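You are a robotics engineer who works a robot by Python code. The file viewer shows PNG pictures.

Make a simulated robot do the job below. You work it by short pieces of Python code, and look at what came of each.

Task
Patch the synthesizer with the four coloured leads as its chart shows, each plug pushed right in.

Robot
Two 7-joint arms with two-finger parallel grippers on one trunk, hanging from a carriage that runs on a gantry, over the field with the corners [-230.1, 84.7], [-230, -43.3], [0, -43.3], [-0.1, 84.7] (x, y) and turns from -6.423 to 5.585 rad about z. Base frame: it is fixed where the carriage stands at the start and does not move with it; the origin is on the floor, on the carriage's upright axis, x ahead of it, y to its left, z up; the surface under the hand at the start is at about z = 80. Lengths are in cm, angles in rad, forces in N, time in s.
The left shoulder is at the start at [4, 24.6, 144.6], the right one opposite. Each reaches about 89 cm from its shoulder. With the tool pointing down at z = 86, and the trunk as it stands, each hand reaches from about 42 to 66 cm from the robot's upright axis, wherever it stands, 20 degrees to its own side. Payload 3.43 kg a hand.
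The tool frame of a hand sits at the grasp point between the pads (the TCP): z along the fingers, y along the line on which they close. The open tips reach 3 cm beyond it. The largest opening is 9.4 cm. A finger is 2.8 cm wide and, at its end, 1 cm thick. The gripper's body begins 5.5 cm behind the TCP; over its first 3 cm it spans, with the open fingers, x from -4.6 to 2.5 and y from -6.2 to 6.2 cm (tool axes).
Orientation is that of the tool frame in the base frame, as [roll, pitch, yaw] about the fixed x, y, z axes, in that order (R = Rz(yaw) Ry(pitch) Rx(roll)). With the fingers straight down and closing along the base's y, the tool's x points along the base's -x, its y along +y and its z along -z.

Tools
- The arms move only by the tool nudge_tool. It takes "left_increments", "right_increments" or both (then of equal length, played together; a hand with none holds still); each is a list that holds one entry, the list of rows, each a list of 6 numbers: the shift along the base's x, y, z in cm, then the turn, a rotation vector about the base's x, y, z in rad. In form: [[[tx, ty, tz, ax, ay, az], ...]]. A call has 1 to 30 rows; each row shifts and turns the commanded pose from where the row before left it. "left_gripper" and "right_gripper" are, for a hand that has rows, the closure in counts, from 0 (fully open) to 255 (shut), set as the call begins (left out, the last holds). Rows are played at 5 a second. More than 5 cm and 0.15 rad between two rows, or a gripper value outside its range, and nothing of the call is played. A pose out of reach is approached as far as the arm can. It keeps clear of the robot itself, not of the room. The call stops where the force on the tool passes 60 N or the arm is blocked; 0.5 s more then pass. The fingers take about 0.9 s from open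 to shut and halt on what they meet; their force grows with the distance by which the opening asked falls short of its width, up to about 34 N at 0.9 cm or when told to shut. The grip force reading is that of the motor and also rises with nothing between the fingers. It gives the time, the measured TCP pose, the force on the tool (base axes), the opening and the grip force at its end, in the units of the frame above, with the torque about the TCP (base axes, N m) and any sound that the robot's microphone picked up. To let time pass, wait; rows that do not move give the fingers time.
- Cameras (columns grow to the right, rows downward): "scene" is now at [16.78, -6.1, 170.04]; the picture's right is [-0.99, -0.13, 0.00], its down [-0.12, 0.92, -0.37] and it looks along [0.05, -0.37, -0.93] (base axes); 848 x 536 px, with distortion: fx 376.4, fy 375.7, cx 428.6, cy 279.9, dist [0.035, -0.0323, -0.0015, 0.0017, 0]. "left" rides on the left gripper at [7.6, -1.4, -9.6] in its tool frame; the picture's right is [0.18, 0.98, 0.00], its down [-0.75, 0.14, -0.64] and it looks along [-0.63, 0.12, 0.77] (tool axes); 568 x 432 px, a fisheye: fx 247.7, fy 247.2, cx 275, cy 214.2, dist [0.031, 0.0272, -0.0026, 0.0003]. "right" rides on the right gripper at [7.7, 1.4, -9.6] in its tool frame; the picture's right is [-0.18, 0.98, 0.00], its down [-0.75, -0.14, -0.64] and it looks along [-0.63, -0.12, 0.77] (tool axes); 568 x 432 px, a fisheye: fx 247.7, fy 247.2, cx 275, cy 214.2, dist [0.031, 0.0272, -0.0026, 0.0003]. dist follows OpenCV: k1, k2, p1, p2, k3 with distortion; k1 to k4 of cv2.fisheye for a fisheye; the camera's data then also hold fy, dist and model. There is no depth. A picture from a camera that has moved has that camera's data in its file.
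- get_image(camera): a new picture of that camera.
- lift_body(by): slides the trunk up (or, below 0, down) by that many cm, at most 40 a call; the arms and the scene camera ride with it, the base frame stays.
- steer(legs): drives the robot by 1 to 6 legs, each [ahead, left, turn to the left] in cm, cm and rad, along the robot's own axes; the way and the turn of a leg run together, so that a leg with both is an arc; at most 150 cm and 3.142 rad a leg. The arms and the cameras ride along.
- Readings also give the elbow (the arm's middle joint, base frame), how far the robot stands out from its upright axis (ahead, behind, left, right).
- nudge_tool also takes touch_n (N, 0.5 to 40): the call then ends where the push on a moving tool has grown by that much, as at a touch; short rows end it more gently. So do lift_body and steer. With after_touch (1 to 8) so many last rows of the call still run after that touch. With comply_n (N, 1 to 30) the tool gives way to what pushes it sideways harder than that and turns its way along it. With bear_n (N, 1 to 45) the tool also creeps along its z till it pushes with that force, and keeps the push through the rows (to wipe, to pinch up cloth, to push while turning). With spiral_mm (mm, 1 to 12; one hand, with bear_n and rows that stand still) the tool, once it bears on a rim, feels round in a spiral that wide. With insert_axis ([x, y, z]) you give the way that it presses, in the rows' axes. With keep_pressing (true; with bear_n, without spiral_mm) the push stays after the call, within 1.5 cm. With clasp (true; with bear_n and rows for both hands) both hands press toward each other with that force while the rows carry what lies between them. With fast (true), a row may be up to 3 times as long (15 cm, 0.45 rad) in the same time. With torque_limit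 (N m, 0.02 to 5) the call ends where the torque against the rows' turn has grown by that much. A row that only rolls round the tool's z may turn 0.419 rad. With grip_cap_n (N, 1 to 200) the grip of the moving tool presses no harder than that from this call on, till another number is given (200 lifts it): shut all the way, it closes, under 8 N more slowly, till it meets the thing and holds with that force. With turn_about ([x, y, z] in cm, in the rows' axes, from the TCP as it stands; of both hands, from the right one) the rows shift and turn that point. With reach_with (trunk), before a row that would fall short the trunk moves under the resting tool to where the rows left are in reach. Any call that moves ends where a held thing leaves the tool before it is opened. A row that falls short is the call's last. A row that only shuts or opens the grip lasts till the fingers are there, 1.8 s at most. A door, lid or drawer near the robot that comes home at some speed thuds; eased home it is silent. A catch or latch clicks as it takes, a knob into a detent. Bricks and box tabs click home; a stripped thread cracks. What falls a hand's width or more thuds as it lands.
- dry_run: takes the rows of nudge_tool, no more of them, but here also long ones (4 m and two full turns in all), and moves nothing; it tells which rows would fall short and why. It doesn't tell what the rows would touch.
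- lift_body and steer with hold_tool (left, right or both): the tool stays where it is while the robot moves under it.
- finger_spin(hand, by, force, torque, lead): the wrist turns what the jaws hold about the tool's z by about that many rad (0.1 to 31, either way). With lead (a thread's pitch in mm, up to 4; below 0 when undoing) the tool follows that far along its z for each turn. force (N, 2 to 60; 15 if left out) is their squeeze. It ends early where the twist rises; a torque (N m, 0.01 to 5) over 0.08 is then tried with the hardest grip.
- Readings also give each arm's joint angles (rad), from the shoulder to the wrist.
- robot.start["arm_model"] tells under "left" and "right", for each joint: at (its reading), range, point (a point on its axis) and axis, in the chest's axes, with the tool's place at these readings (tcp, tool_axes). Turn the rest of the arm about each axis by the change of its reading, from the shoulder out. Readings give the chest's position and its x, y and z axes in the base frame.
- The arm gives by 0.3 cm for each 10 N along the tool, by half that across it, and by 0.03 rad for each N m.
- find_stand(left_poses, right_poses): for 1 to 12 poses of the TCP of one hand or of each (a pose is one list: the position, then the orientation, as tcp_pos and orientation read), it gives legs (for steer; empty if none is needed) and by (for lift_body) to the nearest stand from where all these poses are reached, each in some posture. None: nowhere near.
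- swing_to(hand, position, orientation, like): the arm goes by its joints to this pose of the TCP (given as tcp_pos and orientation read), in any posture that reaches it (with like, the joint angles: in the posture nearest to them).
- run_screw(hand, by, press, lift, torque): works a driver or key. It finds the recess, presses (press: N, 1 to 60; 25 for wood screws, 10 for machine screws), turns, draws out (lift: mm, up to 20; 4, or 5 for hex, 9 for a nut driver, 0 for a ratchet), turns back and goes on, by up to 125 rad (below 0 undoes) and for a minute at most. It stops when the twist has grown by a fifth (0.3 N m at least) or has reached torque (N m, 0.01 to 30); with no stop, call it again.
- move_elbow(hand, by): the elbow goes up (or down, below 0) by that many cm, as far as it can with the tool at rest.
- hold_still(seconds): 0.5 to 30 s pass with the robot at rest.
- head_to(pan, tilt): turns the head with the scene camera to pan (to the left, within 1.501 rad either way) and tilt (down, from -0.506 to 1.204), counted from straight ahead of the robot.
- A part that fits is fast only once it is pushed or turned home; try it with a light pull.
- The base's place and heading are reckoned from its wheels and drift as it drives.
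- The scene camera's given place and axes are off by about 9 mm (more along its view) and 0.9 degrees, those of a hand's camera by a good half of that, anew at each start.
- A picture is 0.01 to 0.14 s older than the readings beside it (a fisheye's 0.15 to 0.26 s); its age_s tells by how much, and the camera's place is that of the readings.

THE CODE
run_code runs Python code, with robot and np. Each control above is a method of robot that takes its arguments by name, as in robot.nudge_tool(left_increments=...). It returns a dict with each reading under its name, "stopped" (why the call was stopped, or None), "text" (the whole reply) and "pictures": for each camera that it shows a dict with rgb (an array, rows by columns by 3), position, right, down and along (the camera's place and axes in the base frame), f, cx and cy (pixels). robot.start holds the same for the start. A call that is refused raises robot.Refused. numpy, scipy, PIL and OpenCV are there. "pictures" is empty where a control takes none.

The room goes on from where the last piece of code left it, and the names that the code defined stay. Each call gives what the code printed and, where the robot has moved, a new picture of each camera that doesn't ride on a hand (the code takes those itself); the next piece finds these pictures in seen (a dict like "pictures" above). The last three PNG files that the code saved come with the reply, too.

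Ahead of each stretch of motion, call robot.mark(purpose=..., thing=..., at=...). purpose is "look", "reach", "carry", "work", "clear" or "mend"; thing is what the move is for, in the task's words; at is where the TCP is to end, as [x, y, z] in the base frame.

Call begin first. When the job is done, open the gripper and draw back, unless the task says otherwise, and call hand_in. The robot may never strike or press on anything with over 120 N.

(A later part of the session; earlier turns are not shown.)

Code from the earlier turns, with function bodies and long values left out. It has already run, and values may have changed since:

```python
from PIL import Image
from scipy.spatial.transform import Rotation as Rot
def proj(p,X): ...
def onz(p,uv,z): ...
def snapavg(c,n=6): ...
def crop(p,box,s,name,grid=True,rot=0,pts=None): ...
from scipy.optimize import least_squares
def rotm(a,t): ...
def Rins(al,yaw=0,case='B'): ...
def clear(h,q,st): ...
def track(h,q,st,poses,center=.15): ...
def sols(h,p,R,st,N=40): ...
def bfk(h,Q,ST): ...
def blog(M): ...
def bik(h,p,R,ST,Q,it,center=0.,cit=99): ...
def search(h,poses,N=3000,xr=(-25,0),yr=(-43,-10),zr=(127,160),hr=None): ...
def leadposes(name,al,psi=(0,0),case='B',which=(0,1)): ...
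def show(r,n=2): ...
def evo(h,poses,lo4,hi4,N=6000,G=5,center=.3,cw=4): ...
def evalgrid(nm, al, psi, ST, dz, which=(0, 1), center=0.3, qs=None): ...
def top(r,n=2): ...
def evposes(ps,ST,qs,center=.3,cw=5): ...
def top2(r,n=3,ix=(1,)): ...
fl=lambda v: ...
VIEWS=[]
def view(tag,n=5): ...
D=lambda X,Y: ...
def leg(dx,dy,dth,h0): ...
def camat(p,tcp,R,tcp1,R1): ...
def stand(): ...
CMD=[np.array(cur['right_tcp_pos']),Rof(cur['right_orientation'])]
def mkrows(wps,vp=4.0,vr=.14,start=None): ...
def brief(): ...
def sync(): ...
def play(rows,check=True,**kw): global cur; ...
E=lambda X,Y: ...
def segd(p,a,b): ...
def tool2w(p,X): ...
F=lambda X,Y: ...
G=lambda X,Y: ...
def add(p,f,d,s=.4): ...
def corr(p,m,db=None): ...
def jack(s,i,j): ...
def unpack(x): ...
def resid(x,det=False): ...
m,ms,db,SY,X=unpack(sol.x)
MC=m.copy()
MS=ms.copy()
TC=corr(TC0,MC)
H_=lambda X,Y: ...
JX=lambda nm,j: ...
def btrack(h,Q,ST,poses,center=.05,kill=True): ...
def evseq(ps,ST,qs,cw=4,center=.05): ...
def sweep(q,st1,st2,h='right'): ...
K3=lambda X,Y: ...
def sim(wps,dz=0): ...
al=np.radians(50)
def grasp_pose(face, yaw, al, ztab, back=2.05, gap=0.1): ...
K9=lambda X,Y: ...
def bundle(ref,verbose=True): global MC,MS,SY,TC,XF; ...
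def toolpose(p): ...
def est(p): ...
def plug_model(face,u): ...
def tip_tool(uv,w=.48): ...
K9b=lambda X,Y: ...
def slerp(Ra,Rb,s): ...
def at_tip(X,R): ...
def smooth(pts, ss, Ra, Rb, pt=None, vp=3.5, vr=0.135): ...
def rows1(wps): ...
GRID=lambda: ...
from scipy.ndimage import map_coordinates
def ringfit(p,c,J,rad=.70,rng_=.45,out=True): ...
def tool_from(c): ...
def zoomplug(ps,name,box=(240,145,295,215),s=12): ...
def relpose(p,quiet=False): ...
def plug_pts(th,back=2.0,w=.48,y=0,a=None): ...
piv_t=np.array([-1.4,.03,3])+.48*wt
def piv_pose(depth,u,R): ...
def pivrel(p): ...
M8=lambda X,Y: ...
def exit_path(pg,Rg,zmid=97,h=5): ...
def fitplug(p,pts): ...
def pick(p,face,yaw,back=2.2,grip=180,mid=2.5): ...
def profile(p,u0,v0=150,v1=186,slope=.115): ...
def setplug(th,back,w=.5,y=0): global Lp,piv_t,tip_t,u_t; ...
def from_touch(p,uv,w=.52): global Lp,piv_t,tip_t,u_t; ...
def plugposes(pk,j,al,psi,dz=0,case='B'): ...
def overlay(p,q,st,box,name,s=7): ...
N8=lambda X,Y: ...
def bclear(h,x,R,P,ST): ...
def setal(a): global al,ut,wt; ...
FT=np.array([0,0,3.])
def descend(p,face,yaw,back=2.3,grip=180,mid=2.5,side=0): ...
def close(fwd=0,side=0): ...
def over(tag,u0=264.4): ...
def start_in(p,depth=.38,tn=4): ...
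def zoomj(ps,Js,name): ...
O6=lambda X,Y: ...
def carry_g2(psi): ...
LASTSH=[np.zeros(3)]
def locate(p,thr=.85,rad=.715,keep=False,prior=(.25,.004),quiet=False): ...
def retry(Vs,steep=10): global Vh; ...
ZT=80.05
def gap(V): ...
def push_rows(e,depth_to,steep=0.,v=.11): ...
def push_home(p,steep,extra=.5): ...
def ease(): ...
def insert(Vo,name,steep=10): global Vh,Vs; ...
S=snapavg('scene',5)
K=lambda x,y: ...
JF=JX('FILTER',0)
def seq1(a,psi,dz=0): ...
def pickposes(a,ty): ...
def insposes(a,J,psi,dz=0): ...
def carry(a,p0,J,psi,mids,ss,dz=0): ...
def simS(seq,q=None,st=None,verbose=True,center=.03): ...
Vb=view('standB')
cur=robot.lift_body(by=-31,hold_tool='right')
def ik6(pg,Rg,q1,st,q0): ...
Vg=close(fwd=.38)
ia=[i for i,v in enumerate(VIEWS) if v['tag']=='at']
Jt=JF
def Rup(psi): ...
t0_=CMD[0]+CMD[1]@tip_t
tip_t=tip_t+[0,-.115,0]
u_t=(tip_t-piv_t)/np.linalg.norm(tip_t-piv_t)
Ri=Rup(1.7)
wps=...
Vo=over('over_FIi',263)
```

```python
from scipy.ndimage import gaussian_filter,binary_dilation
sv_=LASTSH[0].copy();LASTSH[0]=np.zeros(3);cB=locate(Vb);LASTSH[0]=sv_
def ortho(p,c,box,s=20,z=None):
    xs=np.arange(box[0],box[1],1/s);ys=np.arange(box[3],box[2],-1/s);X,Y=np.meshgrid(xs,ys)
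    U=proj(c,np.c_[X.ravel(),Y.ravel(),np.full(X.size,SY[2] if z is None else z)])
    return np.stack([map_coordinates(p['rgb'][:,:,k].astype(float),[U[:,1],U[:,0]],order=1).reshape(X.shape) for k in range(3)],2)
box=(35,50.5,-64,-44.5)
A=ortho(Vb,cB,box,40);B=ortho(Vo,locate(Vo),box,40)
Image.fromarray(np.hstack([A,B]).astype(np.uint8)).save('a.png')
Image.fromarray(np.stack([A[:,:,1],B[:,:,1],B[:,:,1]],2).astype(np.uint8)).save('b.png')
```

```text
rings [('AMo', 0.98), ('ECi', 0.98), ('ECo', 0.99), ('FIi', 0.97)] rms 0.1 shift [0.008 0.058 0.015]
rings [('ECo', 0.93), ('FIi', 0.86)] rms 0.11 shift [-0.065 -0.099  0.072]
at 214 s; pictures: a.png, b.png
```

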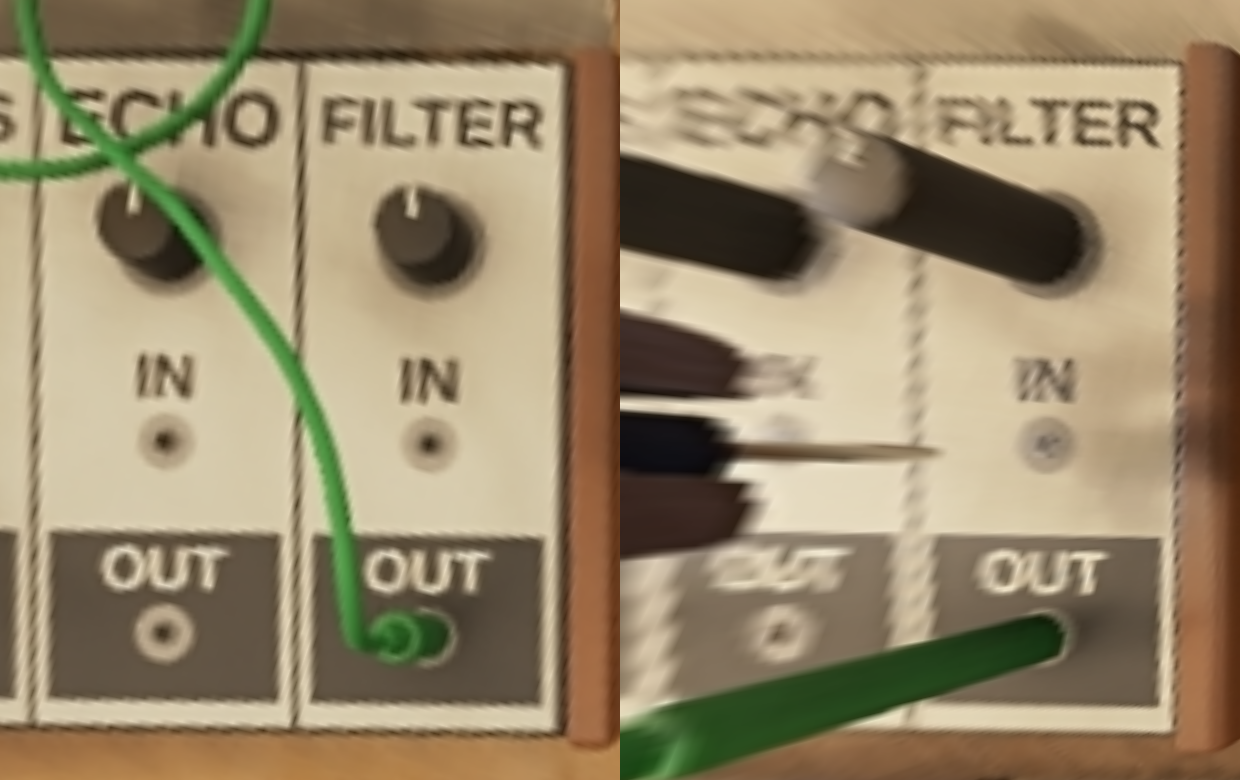

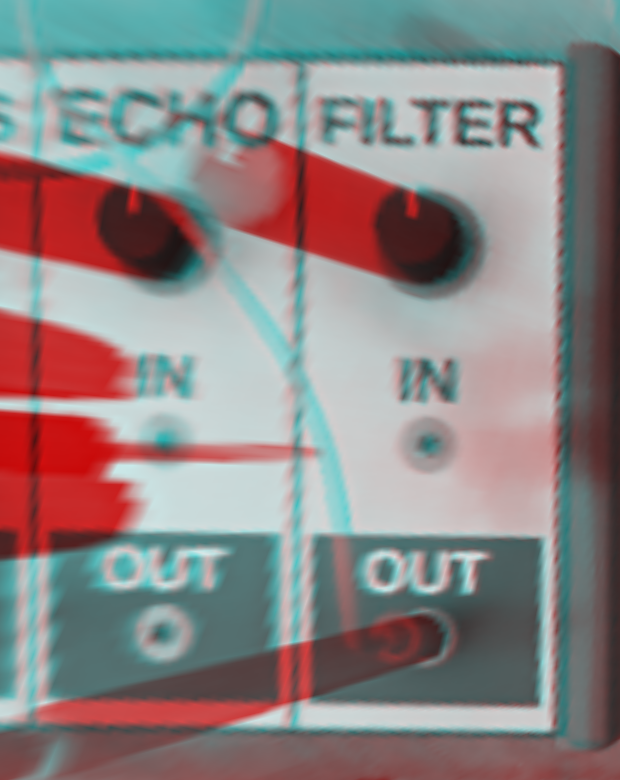

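```python
locate_r=locate
PATCH=[(44.5,48.7,-48.5,-46.7),(44.7,46.8,-54.8,-53.1),(44.4,47.6,-59.5,-57.4),(46.8,48.75,-62.5,-57.4),(43,48.6,-46.7,-45.9),(37.5,41.2,-61.0,-57.5)]
def mkref(pr,cr,patches):
    g=gaussian_filter(pr['rgb'][:,:,1].astype(float),.5);out=[]
    for b in patches:
        X,Y=np.meshgrid(np.arange(b[0],b[1],.07),np.arange(b[2],b[3],.07));W=np.c_[X.ravel(),Y.ravel(),np.full(X.size,SY[2])]
        U=proj(cr,W);v=map_coordinates(g,[U[:,1],U[:,0]],order=3);out.append((W,(v-v.mean())/v.std()))
    return out
REF=mkref(Vb,cB,PATCH[:5])
def locate_t(p,quiet=False,**kw):
    M=np.stack([p['right'],p['down'],p['along']],1);pv=np.r_[M.T@LASTSH[0],0,0,0];use=list(range(len(REF)))
    for sg in(2.0,1.0,.8):
        g=gaussian_filter(p['rgb'][:,:,1].astype(float),sg)
        def res(v,ix):
            c=corr(p,MC+v);r=[]
            for i in ix:
                W,ref=REF[i];U=proj(c,W);s=map_coordinates(g,[U[:,1],U[:,0]],order=1);r.append(((s-s.mean())/(s.std()+1e-6)-ref)/np.sqrt(len(ref)))
            return r
        pv=least_squares(lambda v:np.r_[np.concatenate(res(v,use))*12,v[:3]/.25,v[3:]/.004],pv,x_scale=[.1]*3+[.004]*3,diff_step=None).x
        ncc=[1-(r**2).sum()/2 for r in res(pv,range(len(REF)))]
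        if sg<2: use=[i for i in range(len(REF)) if ncc[i]>.75]
    c=corr(p,MC+pv);LASTSH[0]=c['position']-corr(p,MC)['position']
    if not quiet or len(use)<4:print('ncc',np.round(ncc,2),'shift',LASTSH[0])
    assert len(use)>=3
    return c
locate=locate_t
setplug(0,2.085,.62,.03);tip_t=tip_t+[0,-.055,0];u_t=(tip_t-piv_t)/np.linalg.norm(tip_t-piv_t);print(proj(TC,tip_t))
c=locate(Vo);print('jack px',proj(c,Jt),ringfit(Vo,c,Jt,.715,.3,False),'in top view',proj(cB,Jt),ringfit(Vb,cB,Jt,.715,.3,False));relpose(Vo)
print(onz(c,ringfit(Vo,c,Jt,.715,.3,False)[0],SY[2])-Jt)
```

```text
model tip px [264.032 154.812] edge [265.081 172.816]
[263.223 154.953]
ncc [0.91 0.88 0.95 0.98 0.96] shift [ 0.008 -0.113  0.066]
jack px [257.453 142.144] (array([257.335, 141.573]), 0.8621520400047302, (np.float64(0.1), np.float64(0.0))) in top view [388.904 161.202] (array([388.904, 161.202]), 0.9698934555053711, (np.float64(0.0), np.float64(0.0)))
ncc [0.91 0.88 0.95 0.98 0.96] shift [ 0.008 -0.113  0.066]
tip-jack [-0.05  -0.258  0.962] axis [ 0.023 -0.018 -1.   ]
[ 0.1   -0.001  0.   ]
at 214 s; pictures: none, as the robot has not moved
```

```python
insert(Vo,'near blue plug into FILTER IN',steep=9)
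```

```text
tip-jack [-0.05  -0.258  0.962] axis [ 0.021 -0.003 -1.   ]
t 214.4 tcp [48.13, -55.04, 90.5] rpy [3.111, 0.775, 0.109] F [-0.2, 0.0, 0.5] T [0.0, -0.02, 0.01] open 1.06 grip 34.1 
 q [-0.719, 1.836, -1.726, 1.368, 0.532, 1.04, -0.527] elb [54.13, -26.1, 125.67] chest [-0.82, -6.03, 121.0] base [-0.93, -5.89, 1.1] stop None
  >> right joints allow a turn about the tool's z of: [4.712, -2.618]
tip-jack [-0.03   0.057  0.352]
t 216.6 tcp [48.11, -55.01, 89.52] rpy [3.107, 0.783, 0.106] F [-2.7, 0.1, 3.0] T [-0.04, 0.17, -0.02] open 1.06 grip 34.1 
 q [-0.731, 1.819, -1.695, 1.353, 0.504, 1.045, -0.532] elb [54.08, -26.29, 125.02] chest [-0.85, -6.04, 121.0] base [-0.93, -5.89, 1.1] stop None
  >> right joints allow a turn about the tool's z of: [4.712, -2.618]
tip-jack now [-0.013 -0.014 -0.516]
pivot-jack [-0.061  0.006  2.969]
finger corner over the face 0.35
t 219.8 tcp [48.02, -55.01, 89.14] rpy [3.117, 0.631, 0.108] F [-2.7, 2.6, 15.2] T [0.15, 0.5, -0.07] open 1.07 grip 34.2 
 q [-0.637, 1.836, -1.833, 1.417, 0.632, 0.885, -0.49] elb [53.89, -26.29, 126.42] chest [-0.81, -6.06, 121.01] base [-0.93, -5.89, 1.1] stop None
  >> right joints allow a turn about the tool's z of: [4.712, -2.618]
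  >> heard: snap
pivot-jack [-0.004 -0.009  2.045]
pitch 36.2 rear 0.62 0.02 1.94 front -1.64 0.29 edge v if flush [265.  173.7]
t 220.9 tcp [47.98, -55.0, 89.16] rpy [3.114, 0.62, 0.111] F [-2.4, 0.1, 2.8] T [-0.01, 0.15, -0.02] open 1.07 grip 34.0 
 q [-0.635, 1.841, -1.838, 1.429, 0.637, 0.867, -0.494] elb [53.88, -26.47, 126.52] chest [-0.85, -6.04, 121.0] base [-0.93, -5.89, 1.1] stop None
  >> right joints allow a turn about the tool's z of: [4.712, -2.618]
mean [-2.3, -0.37, 2.65]
pitch 35.5 rear 0.64 0.02 1.93 front -1.64 0.31 edge v if flush [264.9 173.7]
v [168, 169, 170, 171, 172, 173, 174, 175, 176, 177, 178, 179, 180, 181]
   [89, 85, 81, 80, 83, 58, 21, 7, 9, 10, 11, 11, 11, 12]
   [77, 73, 69, 68, 73, 51, 17, 5, 8, 9, 10, 10, 10, 11]
   [60, 57, 54, 54, 61, 43, 14, 6, 10, 12, 13, 14, 14, 15]
at 221 s; pictures: scene, a.png, b.png
```

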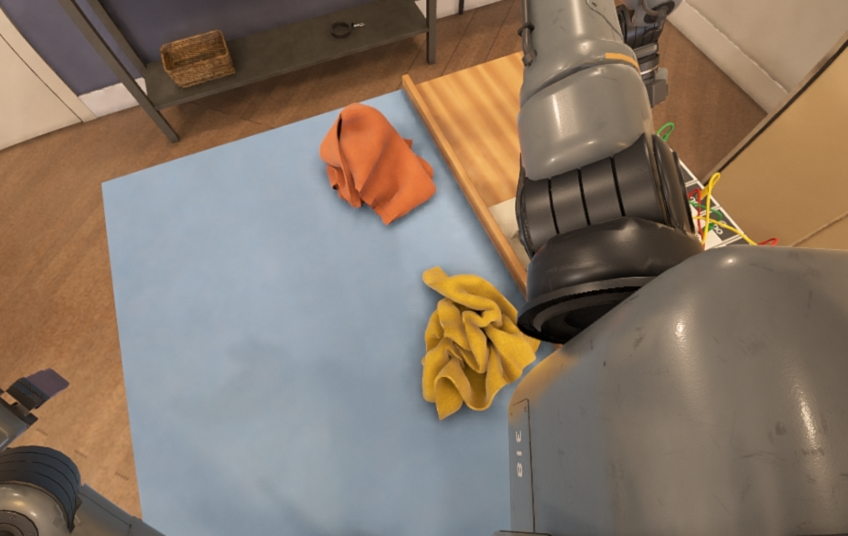

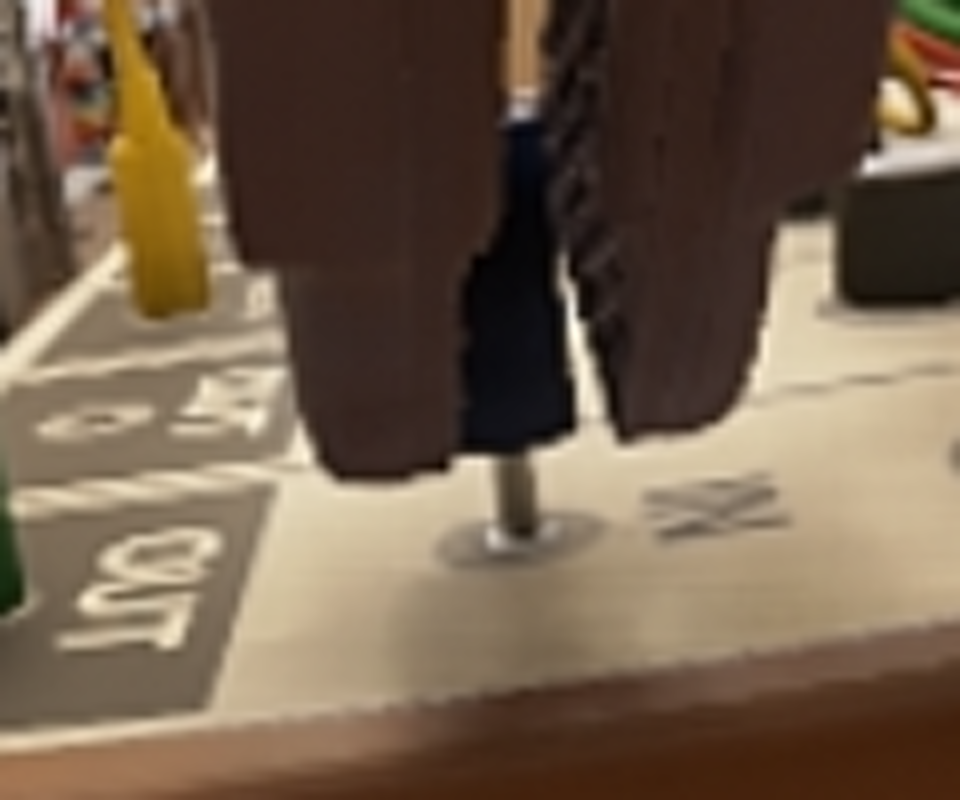

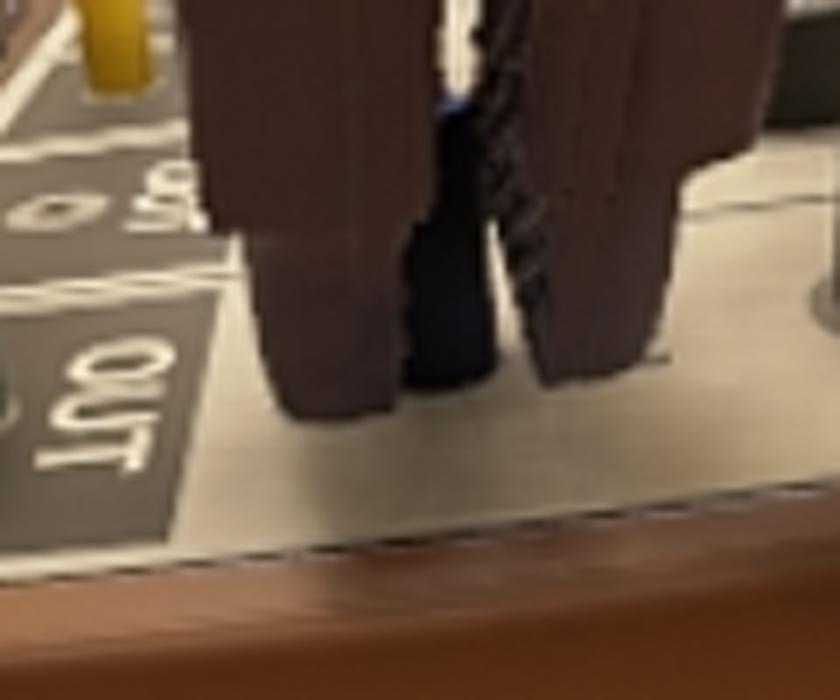

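```python
play([[0,0,.12,0,0,0]]*2+[[0]*6]*2,check=False);print(cur['right_mean force'])
Vh=view('pull');gap(Vh)
PL=snapavg('left',6);Image.fromarray(PL['rgb']).resize((1136,864)).save('a.png')
u=proj(PL,np.array([[79.3,-56.7,ZT+.6]]));u=np.ravel(u);print(u)
x0,y0=int(u[0])-45,int(u[1])-35;x0=min(x0,568-90)
crop(PL,(x0,y0,x0+90,y0+90),12,'b.png');print(x0,y0)
crop(Vh,(0,0,568,432),2,'c.png',rot=2,grid=False)
```

```text
t 221.8 tcp [47.9, -55.04, 89.27] rpy [3.111, 0.613, 0.112] F [-2.3, -3.7, -4.3] T [-0.1, -0.01, 0.08] open 1.07 grip 33.6 
 q [-0.639, 1.847, -1.836, 1.438, 0.635, 0.855, -0.499] elb [53.99, -26.23, 126.82] chest [-0.92, -6.04, 120.99] base [-0.93, -5.9, 1.098] stop None
  >> right joints allow a turn about the tool's z of: [4.712, -2.618]
[-1.63, -3.46, -4.93]
pitch 35.1 rear 0.64 0.0 1.93 front -1.65 0.32 edge v if flush [265.1 173.6]
[590.466 259.892]
478 224
at 222 s; pictures: scene, a.png, b.png, c.png
```

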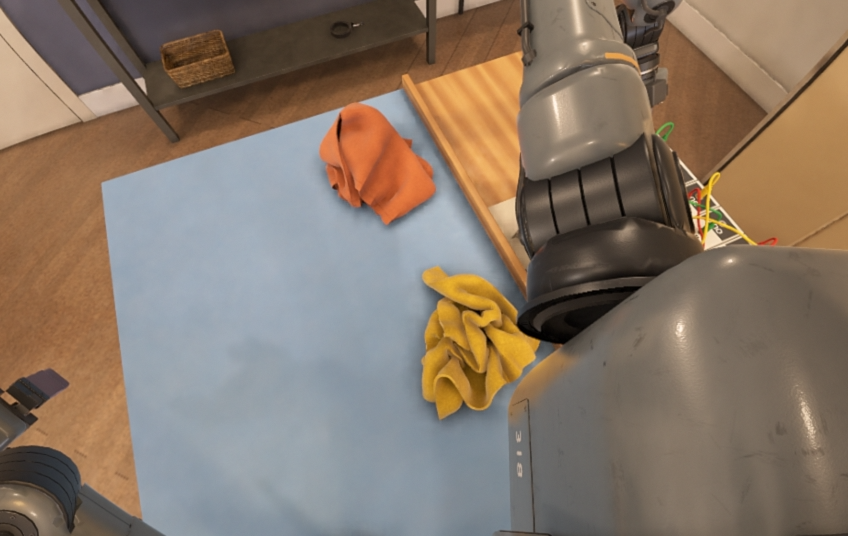

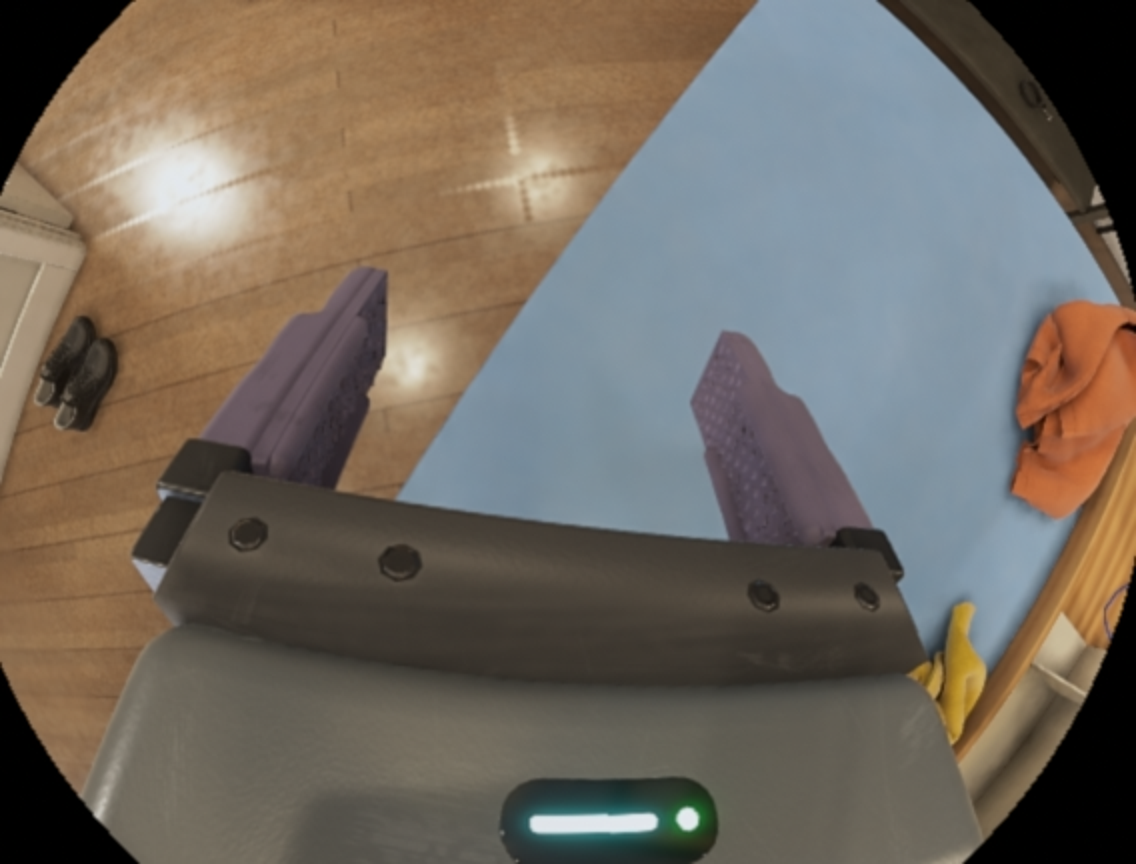

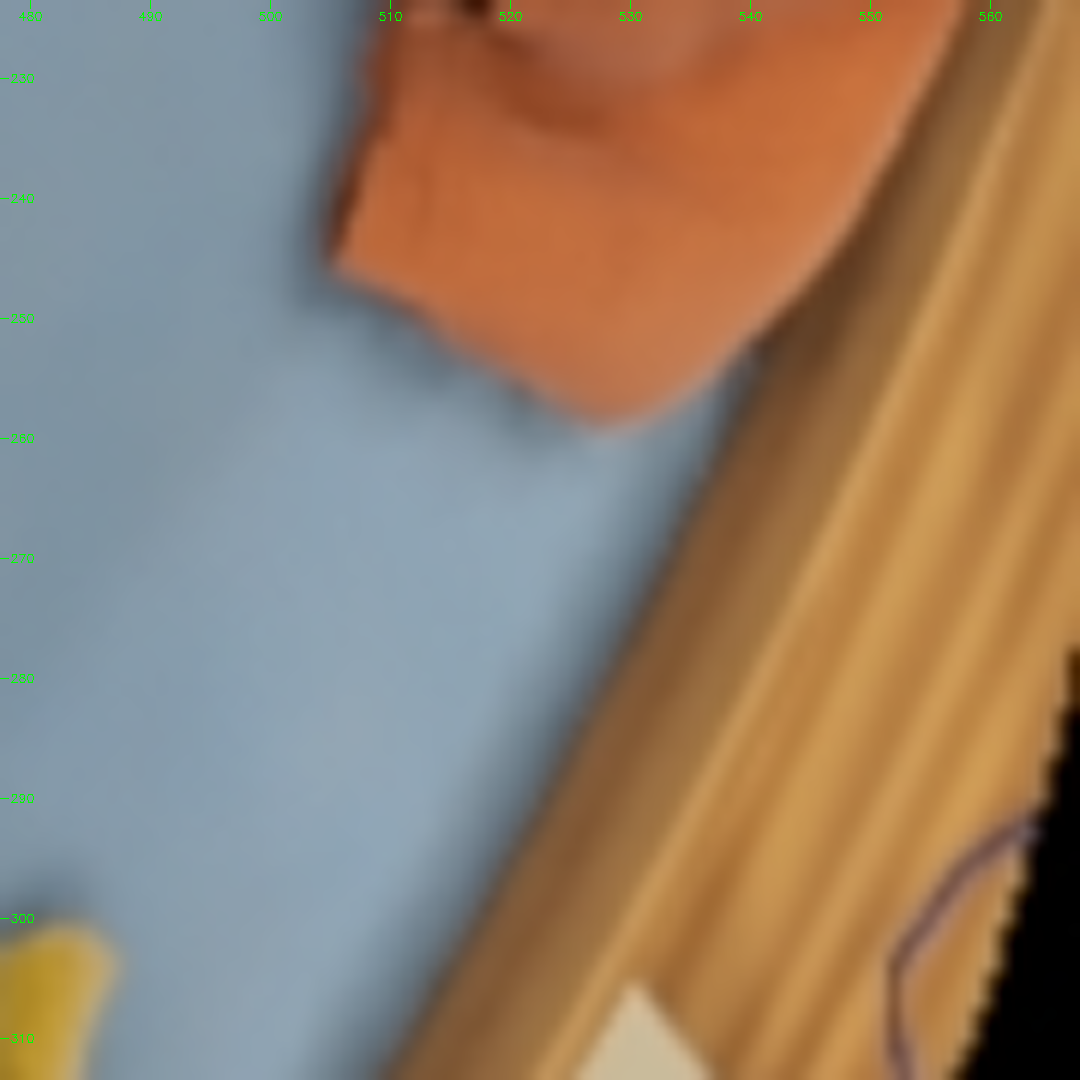

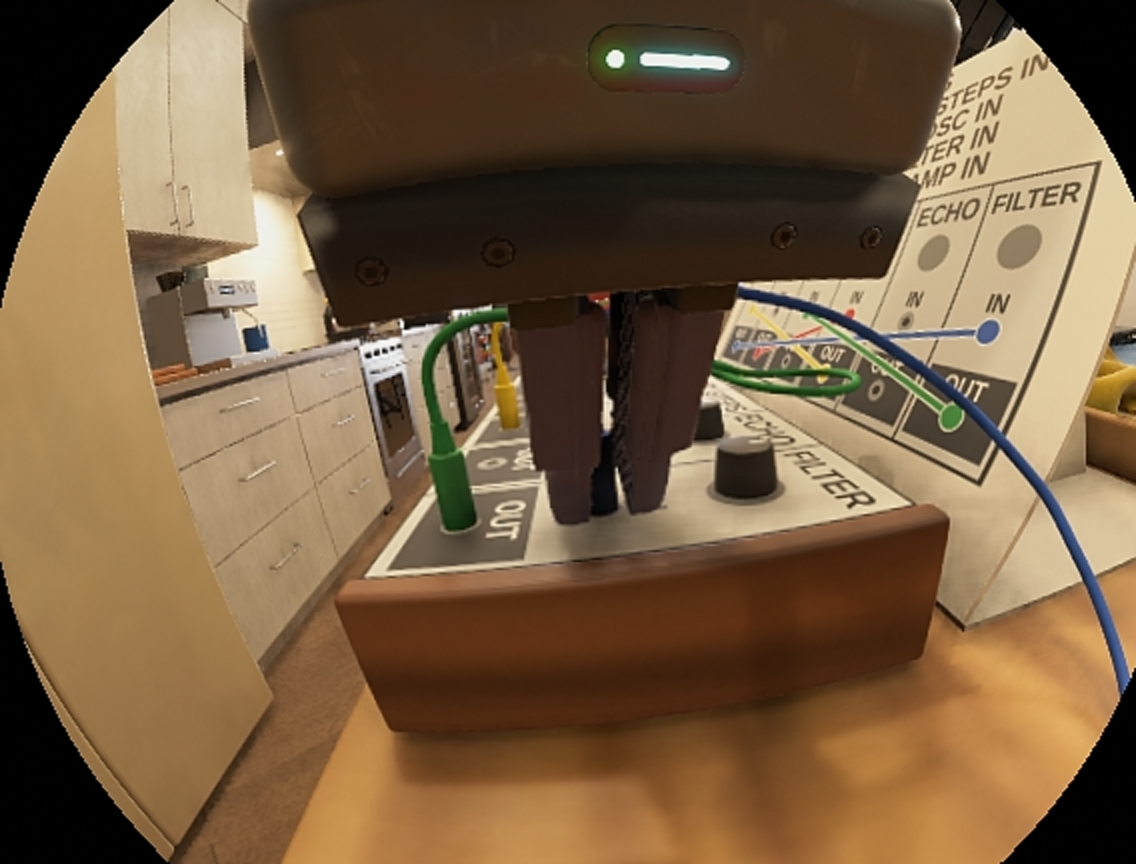

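```python
for uv in[(553,313),(552,305),(555,300),(558,296),(563.5,292.3)]:print(uv,onz(PL,uv,ZT+.2).round(1))
print('chart base corner',onz(PL,(530.3,305.3),ZT+.3),onz(corr(S,MS),(324,347),ZT+.3))
setal(46);R0=CMD[1]
for yaw in(.3,.6,.9,1.2,1.5):
    face=np.array([80,-56,ZT+.6]);pg,Rg=grasp_pose(face,yaw,al,ZT,2.1);c0,out,c1=exit_path(pg,Rg,h=6)
    wps=smooth([c0,out,[58,-55.5,91],[69,-55.5,90.5],c1],[0,0,.3,.7,1],R0,Rg,FT)
    o=simS(wps+[(pg-[0,0,.4],Rg)],verbose=False)
    print(yaw,len(wps),'err',max(v[0] for v in o).round(3),'margin',min(v[1] for v in o).round(2),'clear',np.min([v[2] for v in o],0).round(1),'sv',min(v[3] for v in o).round(2),o[-1][4].round(2),o[-1][5].round(0))
```

```text
(553, 313) [ 54.2 -46.   80.2]
(552, 305) [ 55.5 -42.2  80.2]
(555, 300) [ 57.4 -42.5  80.2]
(558, 296) [ 59.1 -43.3  80.2]
(563.5, 292.3) [ 61.7 -46.1  80.2]
chart base corner [ 49.711 -28.515  80.35 ] [ 49.441 -24.402  80.35 ]
0.3 19 err 0.0 margin 0.46 clear [ 6.6  7.2 23.6] sv 0.17 [-0.58  1.69 -0.94  0.99 -0.62  0.06  0.61] [ 54. -27. 121.]
0.6 17 err 0.0 margin 0.46 clear [ 7.4  7.2 22.4] sv 0.2 [-0.33  1.78 -1.37  1.22 -0.28 -0.15  0.53] [ 54. -28. 124.]
0.9 16 err 0.0 margin 0.49 clear [ 7.4  7.2 21.1] sv 0.2 [-0.15  1.79 -1.7   1.29  0.08 -0.29  0.29] [ 53. -29. 125.]
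1.2 15 err 0.0 margin 0.42 clear [ 7.9  7.2 20.5] sv 0.2 [ 0.04  1.73 -2.08  1.22  0.48 -0.34  0.06] [ 52. -31. 124.]
1.5 14 err 0.083 margin 0.0 clear [ 3.5  7.2 19.2] sv 0.15 [ 0.11  1.53 -2.57  0.96  0.89 -0.46  0.09] [ 52. -31. 118.]
at 222 s; pictures: none, as the robot has not moved
```

```python
face=np.array([77.5,-55,ZT+.6]);yaw=.85
pg,Rg=grasp_pose(face,yaw,al,ZT,2.1);c0,out,c1=exit_path(pg,Rg,h=6.5)
wps=smooth([c0,out,[58,-55.5,91],[68,-55,90.8],c1],[0,0,.25,.65,1],CMD[1],Rg,FT)
o=simS(wps,verbose=False);assert np.min([v[2] for v in o])>5
t=robot.dry_run(right_increments=[rows1(wps)])['text'];assert 'every row' in t,t
robot.mark(purpose='clear',thing='blue plug in FILTER IN',at=fl(CMD[0]))
play([[0]*6],right_gripper=178,check=False)
Vr=view('rel_FIi');crop(Vr,(130,90,430,300),4,'b.png',rot=2,grid=False)
robot.mark(purpose='reach',thing='second blue plug',at=fl(pg))
play(rows1(wps)+[[0]*6])
Vp=view('pre_b2');crop(Vp,(0,0,568,432),2,'a.png');crop(Vp,(200,130,340,270),9,'c.png')
```

```text
t 223.4 tcp [47.9, -55.05, 89.27] rpy [3.111, 0.613, 0.112] F [-0.6, 0.3, 0.7] T [-0.03, 0.03, 0.0] open 2.84 grip 0.0 
 q [-0.639, 1.845, -1.836, 1.438, 0.635, 0.855, -0.501] elb [53.67, -26.04, 126.52] chest [-0.9, -6.13, 121.02] base [-0.93, -5.89, 1.1] stop None
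  >> right joints allow a turn about the tool's z of: [4.712, -2.618]
t 227.1 tcp [75.06, -52.61, 89.7] rpy [-3.139, -0.811, -0.726] F [-0.9, 0.0, -0.2] T [0.0, 0.01, 0.02] open 2.84 grip 0.0 
 q [-0.194, 2.004, -1.677, 1.539, 0.063, -0.314, 0.33] elb [52.16, -26.88, 132.32] chest [-0.91, -6.13, 121.03] base [-0.93, -5.89, 1.1] stop None
  >> right joints allow a turn about the tool's z of: [4.189, -3.665]
at 227 s; pictures: scene, b.png, a.png, c.png
```

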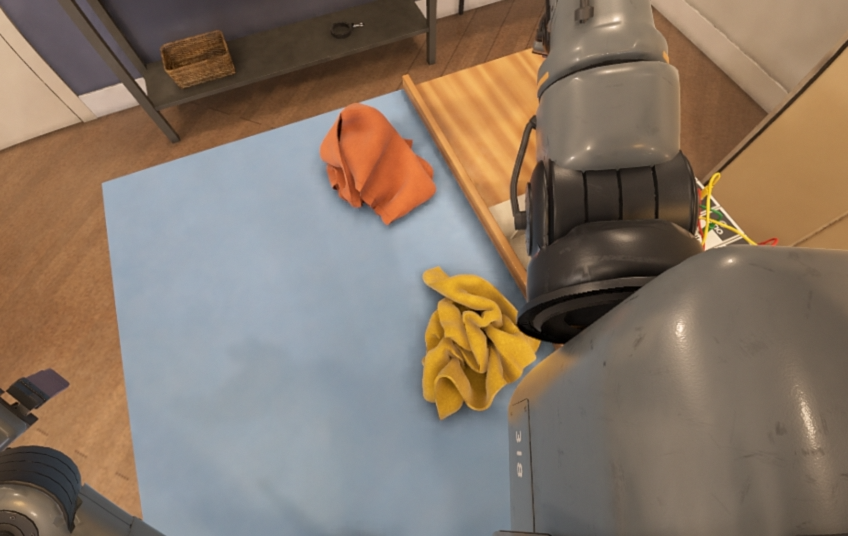

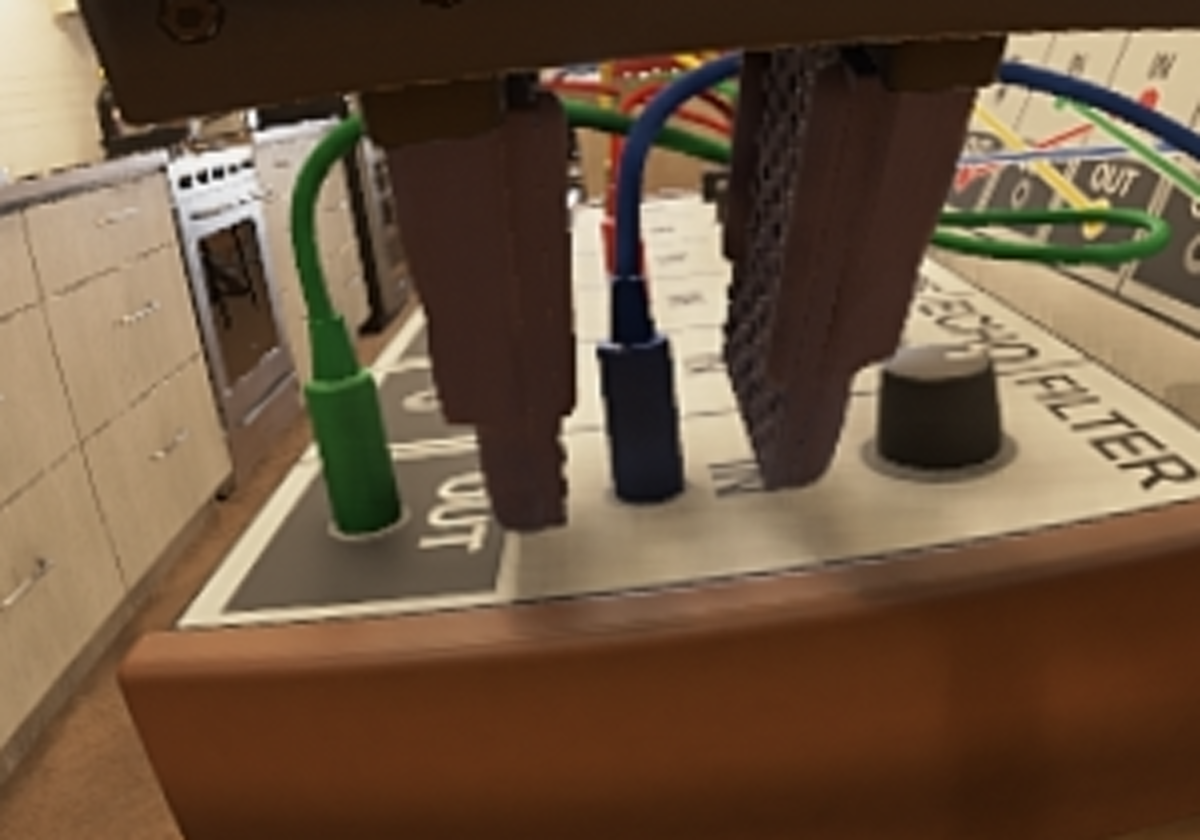

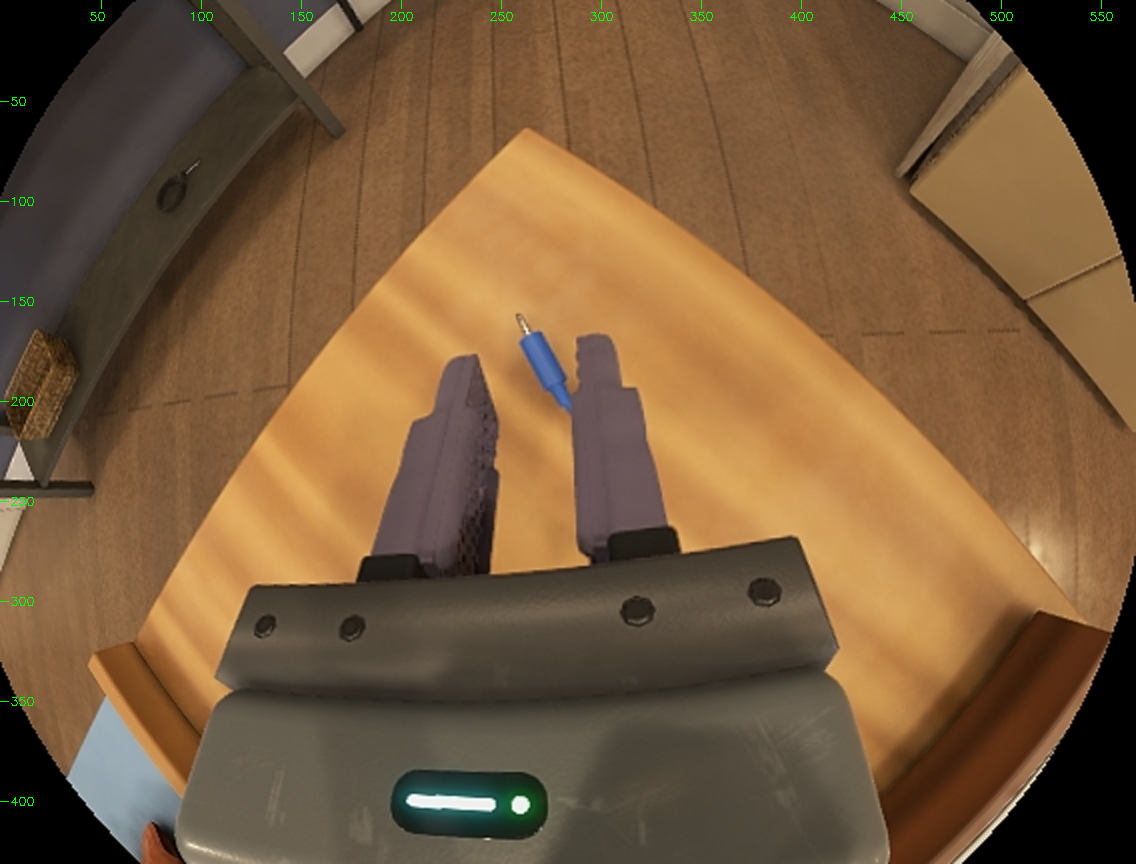

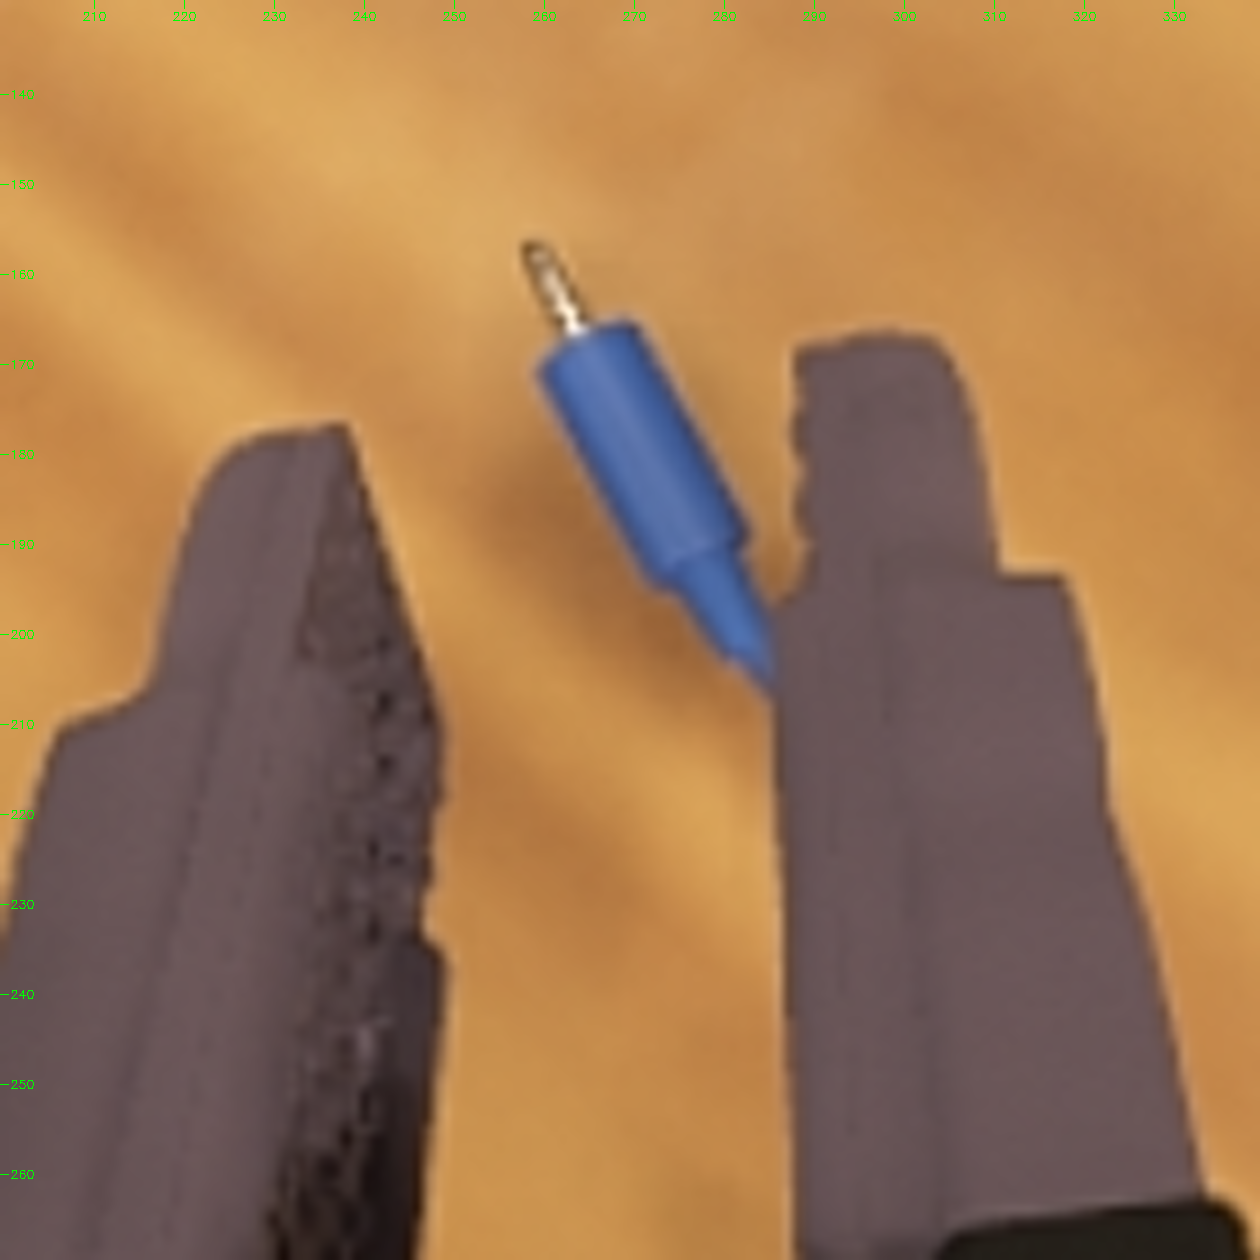

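```python
face,yaw=fitplug(Vp,{'tip':K9b(529,241),'fl':K9b(536,371),'fr':K9b(638,321),'rl':K9b(648,588),'rr':K9b(752,537)})
yaw=(yaw+np.pi)%(2*np.pi)-np.pi
pg,Rg=grasp_pose(face,yaw,al,ZT,2.1,gap=0)
o=simS([(pg+[0,0,2.5],Rg),(pg-[0,0,.4],Rg)])
print(robot.dry_run(right_increments=[mkrows([(pg+[0,0,2.5],Rg,2),(pg-[0,0,.7],Rg,.5)])])['text'][:200])
```

```text
plug [ 80.144 -55.82    1.187] res 0.06
   [ 77. -55.  86.] [ -0.91  -6.13 121.03   1.1 ] err 0.0 margin 0.62 clear [ 8.3 10.  20.4] sv 0.37 q [-0.25  1.79 -1.86  1.29  0.5  -0.35  0.12] elbow [ 53. -29. 126.]
   [ 77. -55.  83.] [ -0.91  -6.13 121.03   1.1 ] err 0.0 margin 0.71 clear [ 7.5  7.1 20.3] sv 0.36 q [-0.24  1.72 -1.85  1.23  0.48 -0.36  0.13] elbow [ 53. -30. 123.]
every row is in reach
at 227 s; pictures: scene
```

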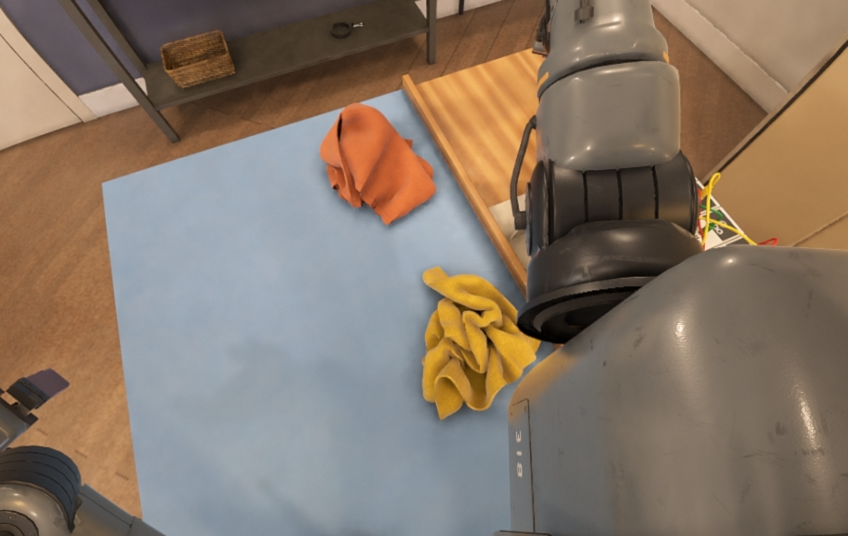

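```python
print(CMD[0],toolpose(Vp)[0])
robot.mark(purpose='reach',thing='second blue plug',at=fl(pg))
Va=descend(Vp,face,yaw,back=2.1)
```

```text
[ 75.032 -52.832  89.741] [ 75.077 -52.655  89.684]
sim ok True margin [0.69] clear chart/table/self [[ 7.7  7.5 20.3]] sv [0.37] q [-0.25  1.73 -1.85  1.23  0.48 -0.36  0.13]
t 232.5 tcp [77.04, -54.6, 83.07] rpy [3.136, -0.797, -0.377] F [0.3, 0.0, 0.9] T [-0.02, 0.02, 0.02] open 2.84 grip 0.0 
 q [-0.243, 1.726, -1.855, 1.23, 0.48, -0.351, 0.126] elb [52.69, -29.29, 123.51] chest [-0.9, -6.13, 121.02] base [-0.93, -5.89, 1.1] stop None
  >> right joints allow a turn about the tool's z of: [4.712, -3.142]
  >> a touch in row 13; it went on from row 20
over planned [ 0.031 -0.033 -0.028]
at 233 s; pictures: scene, c.png
```

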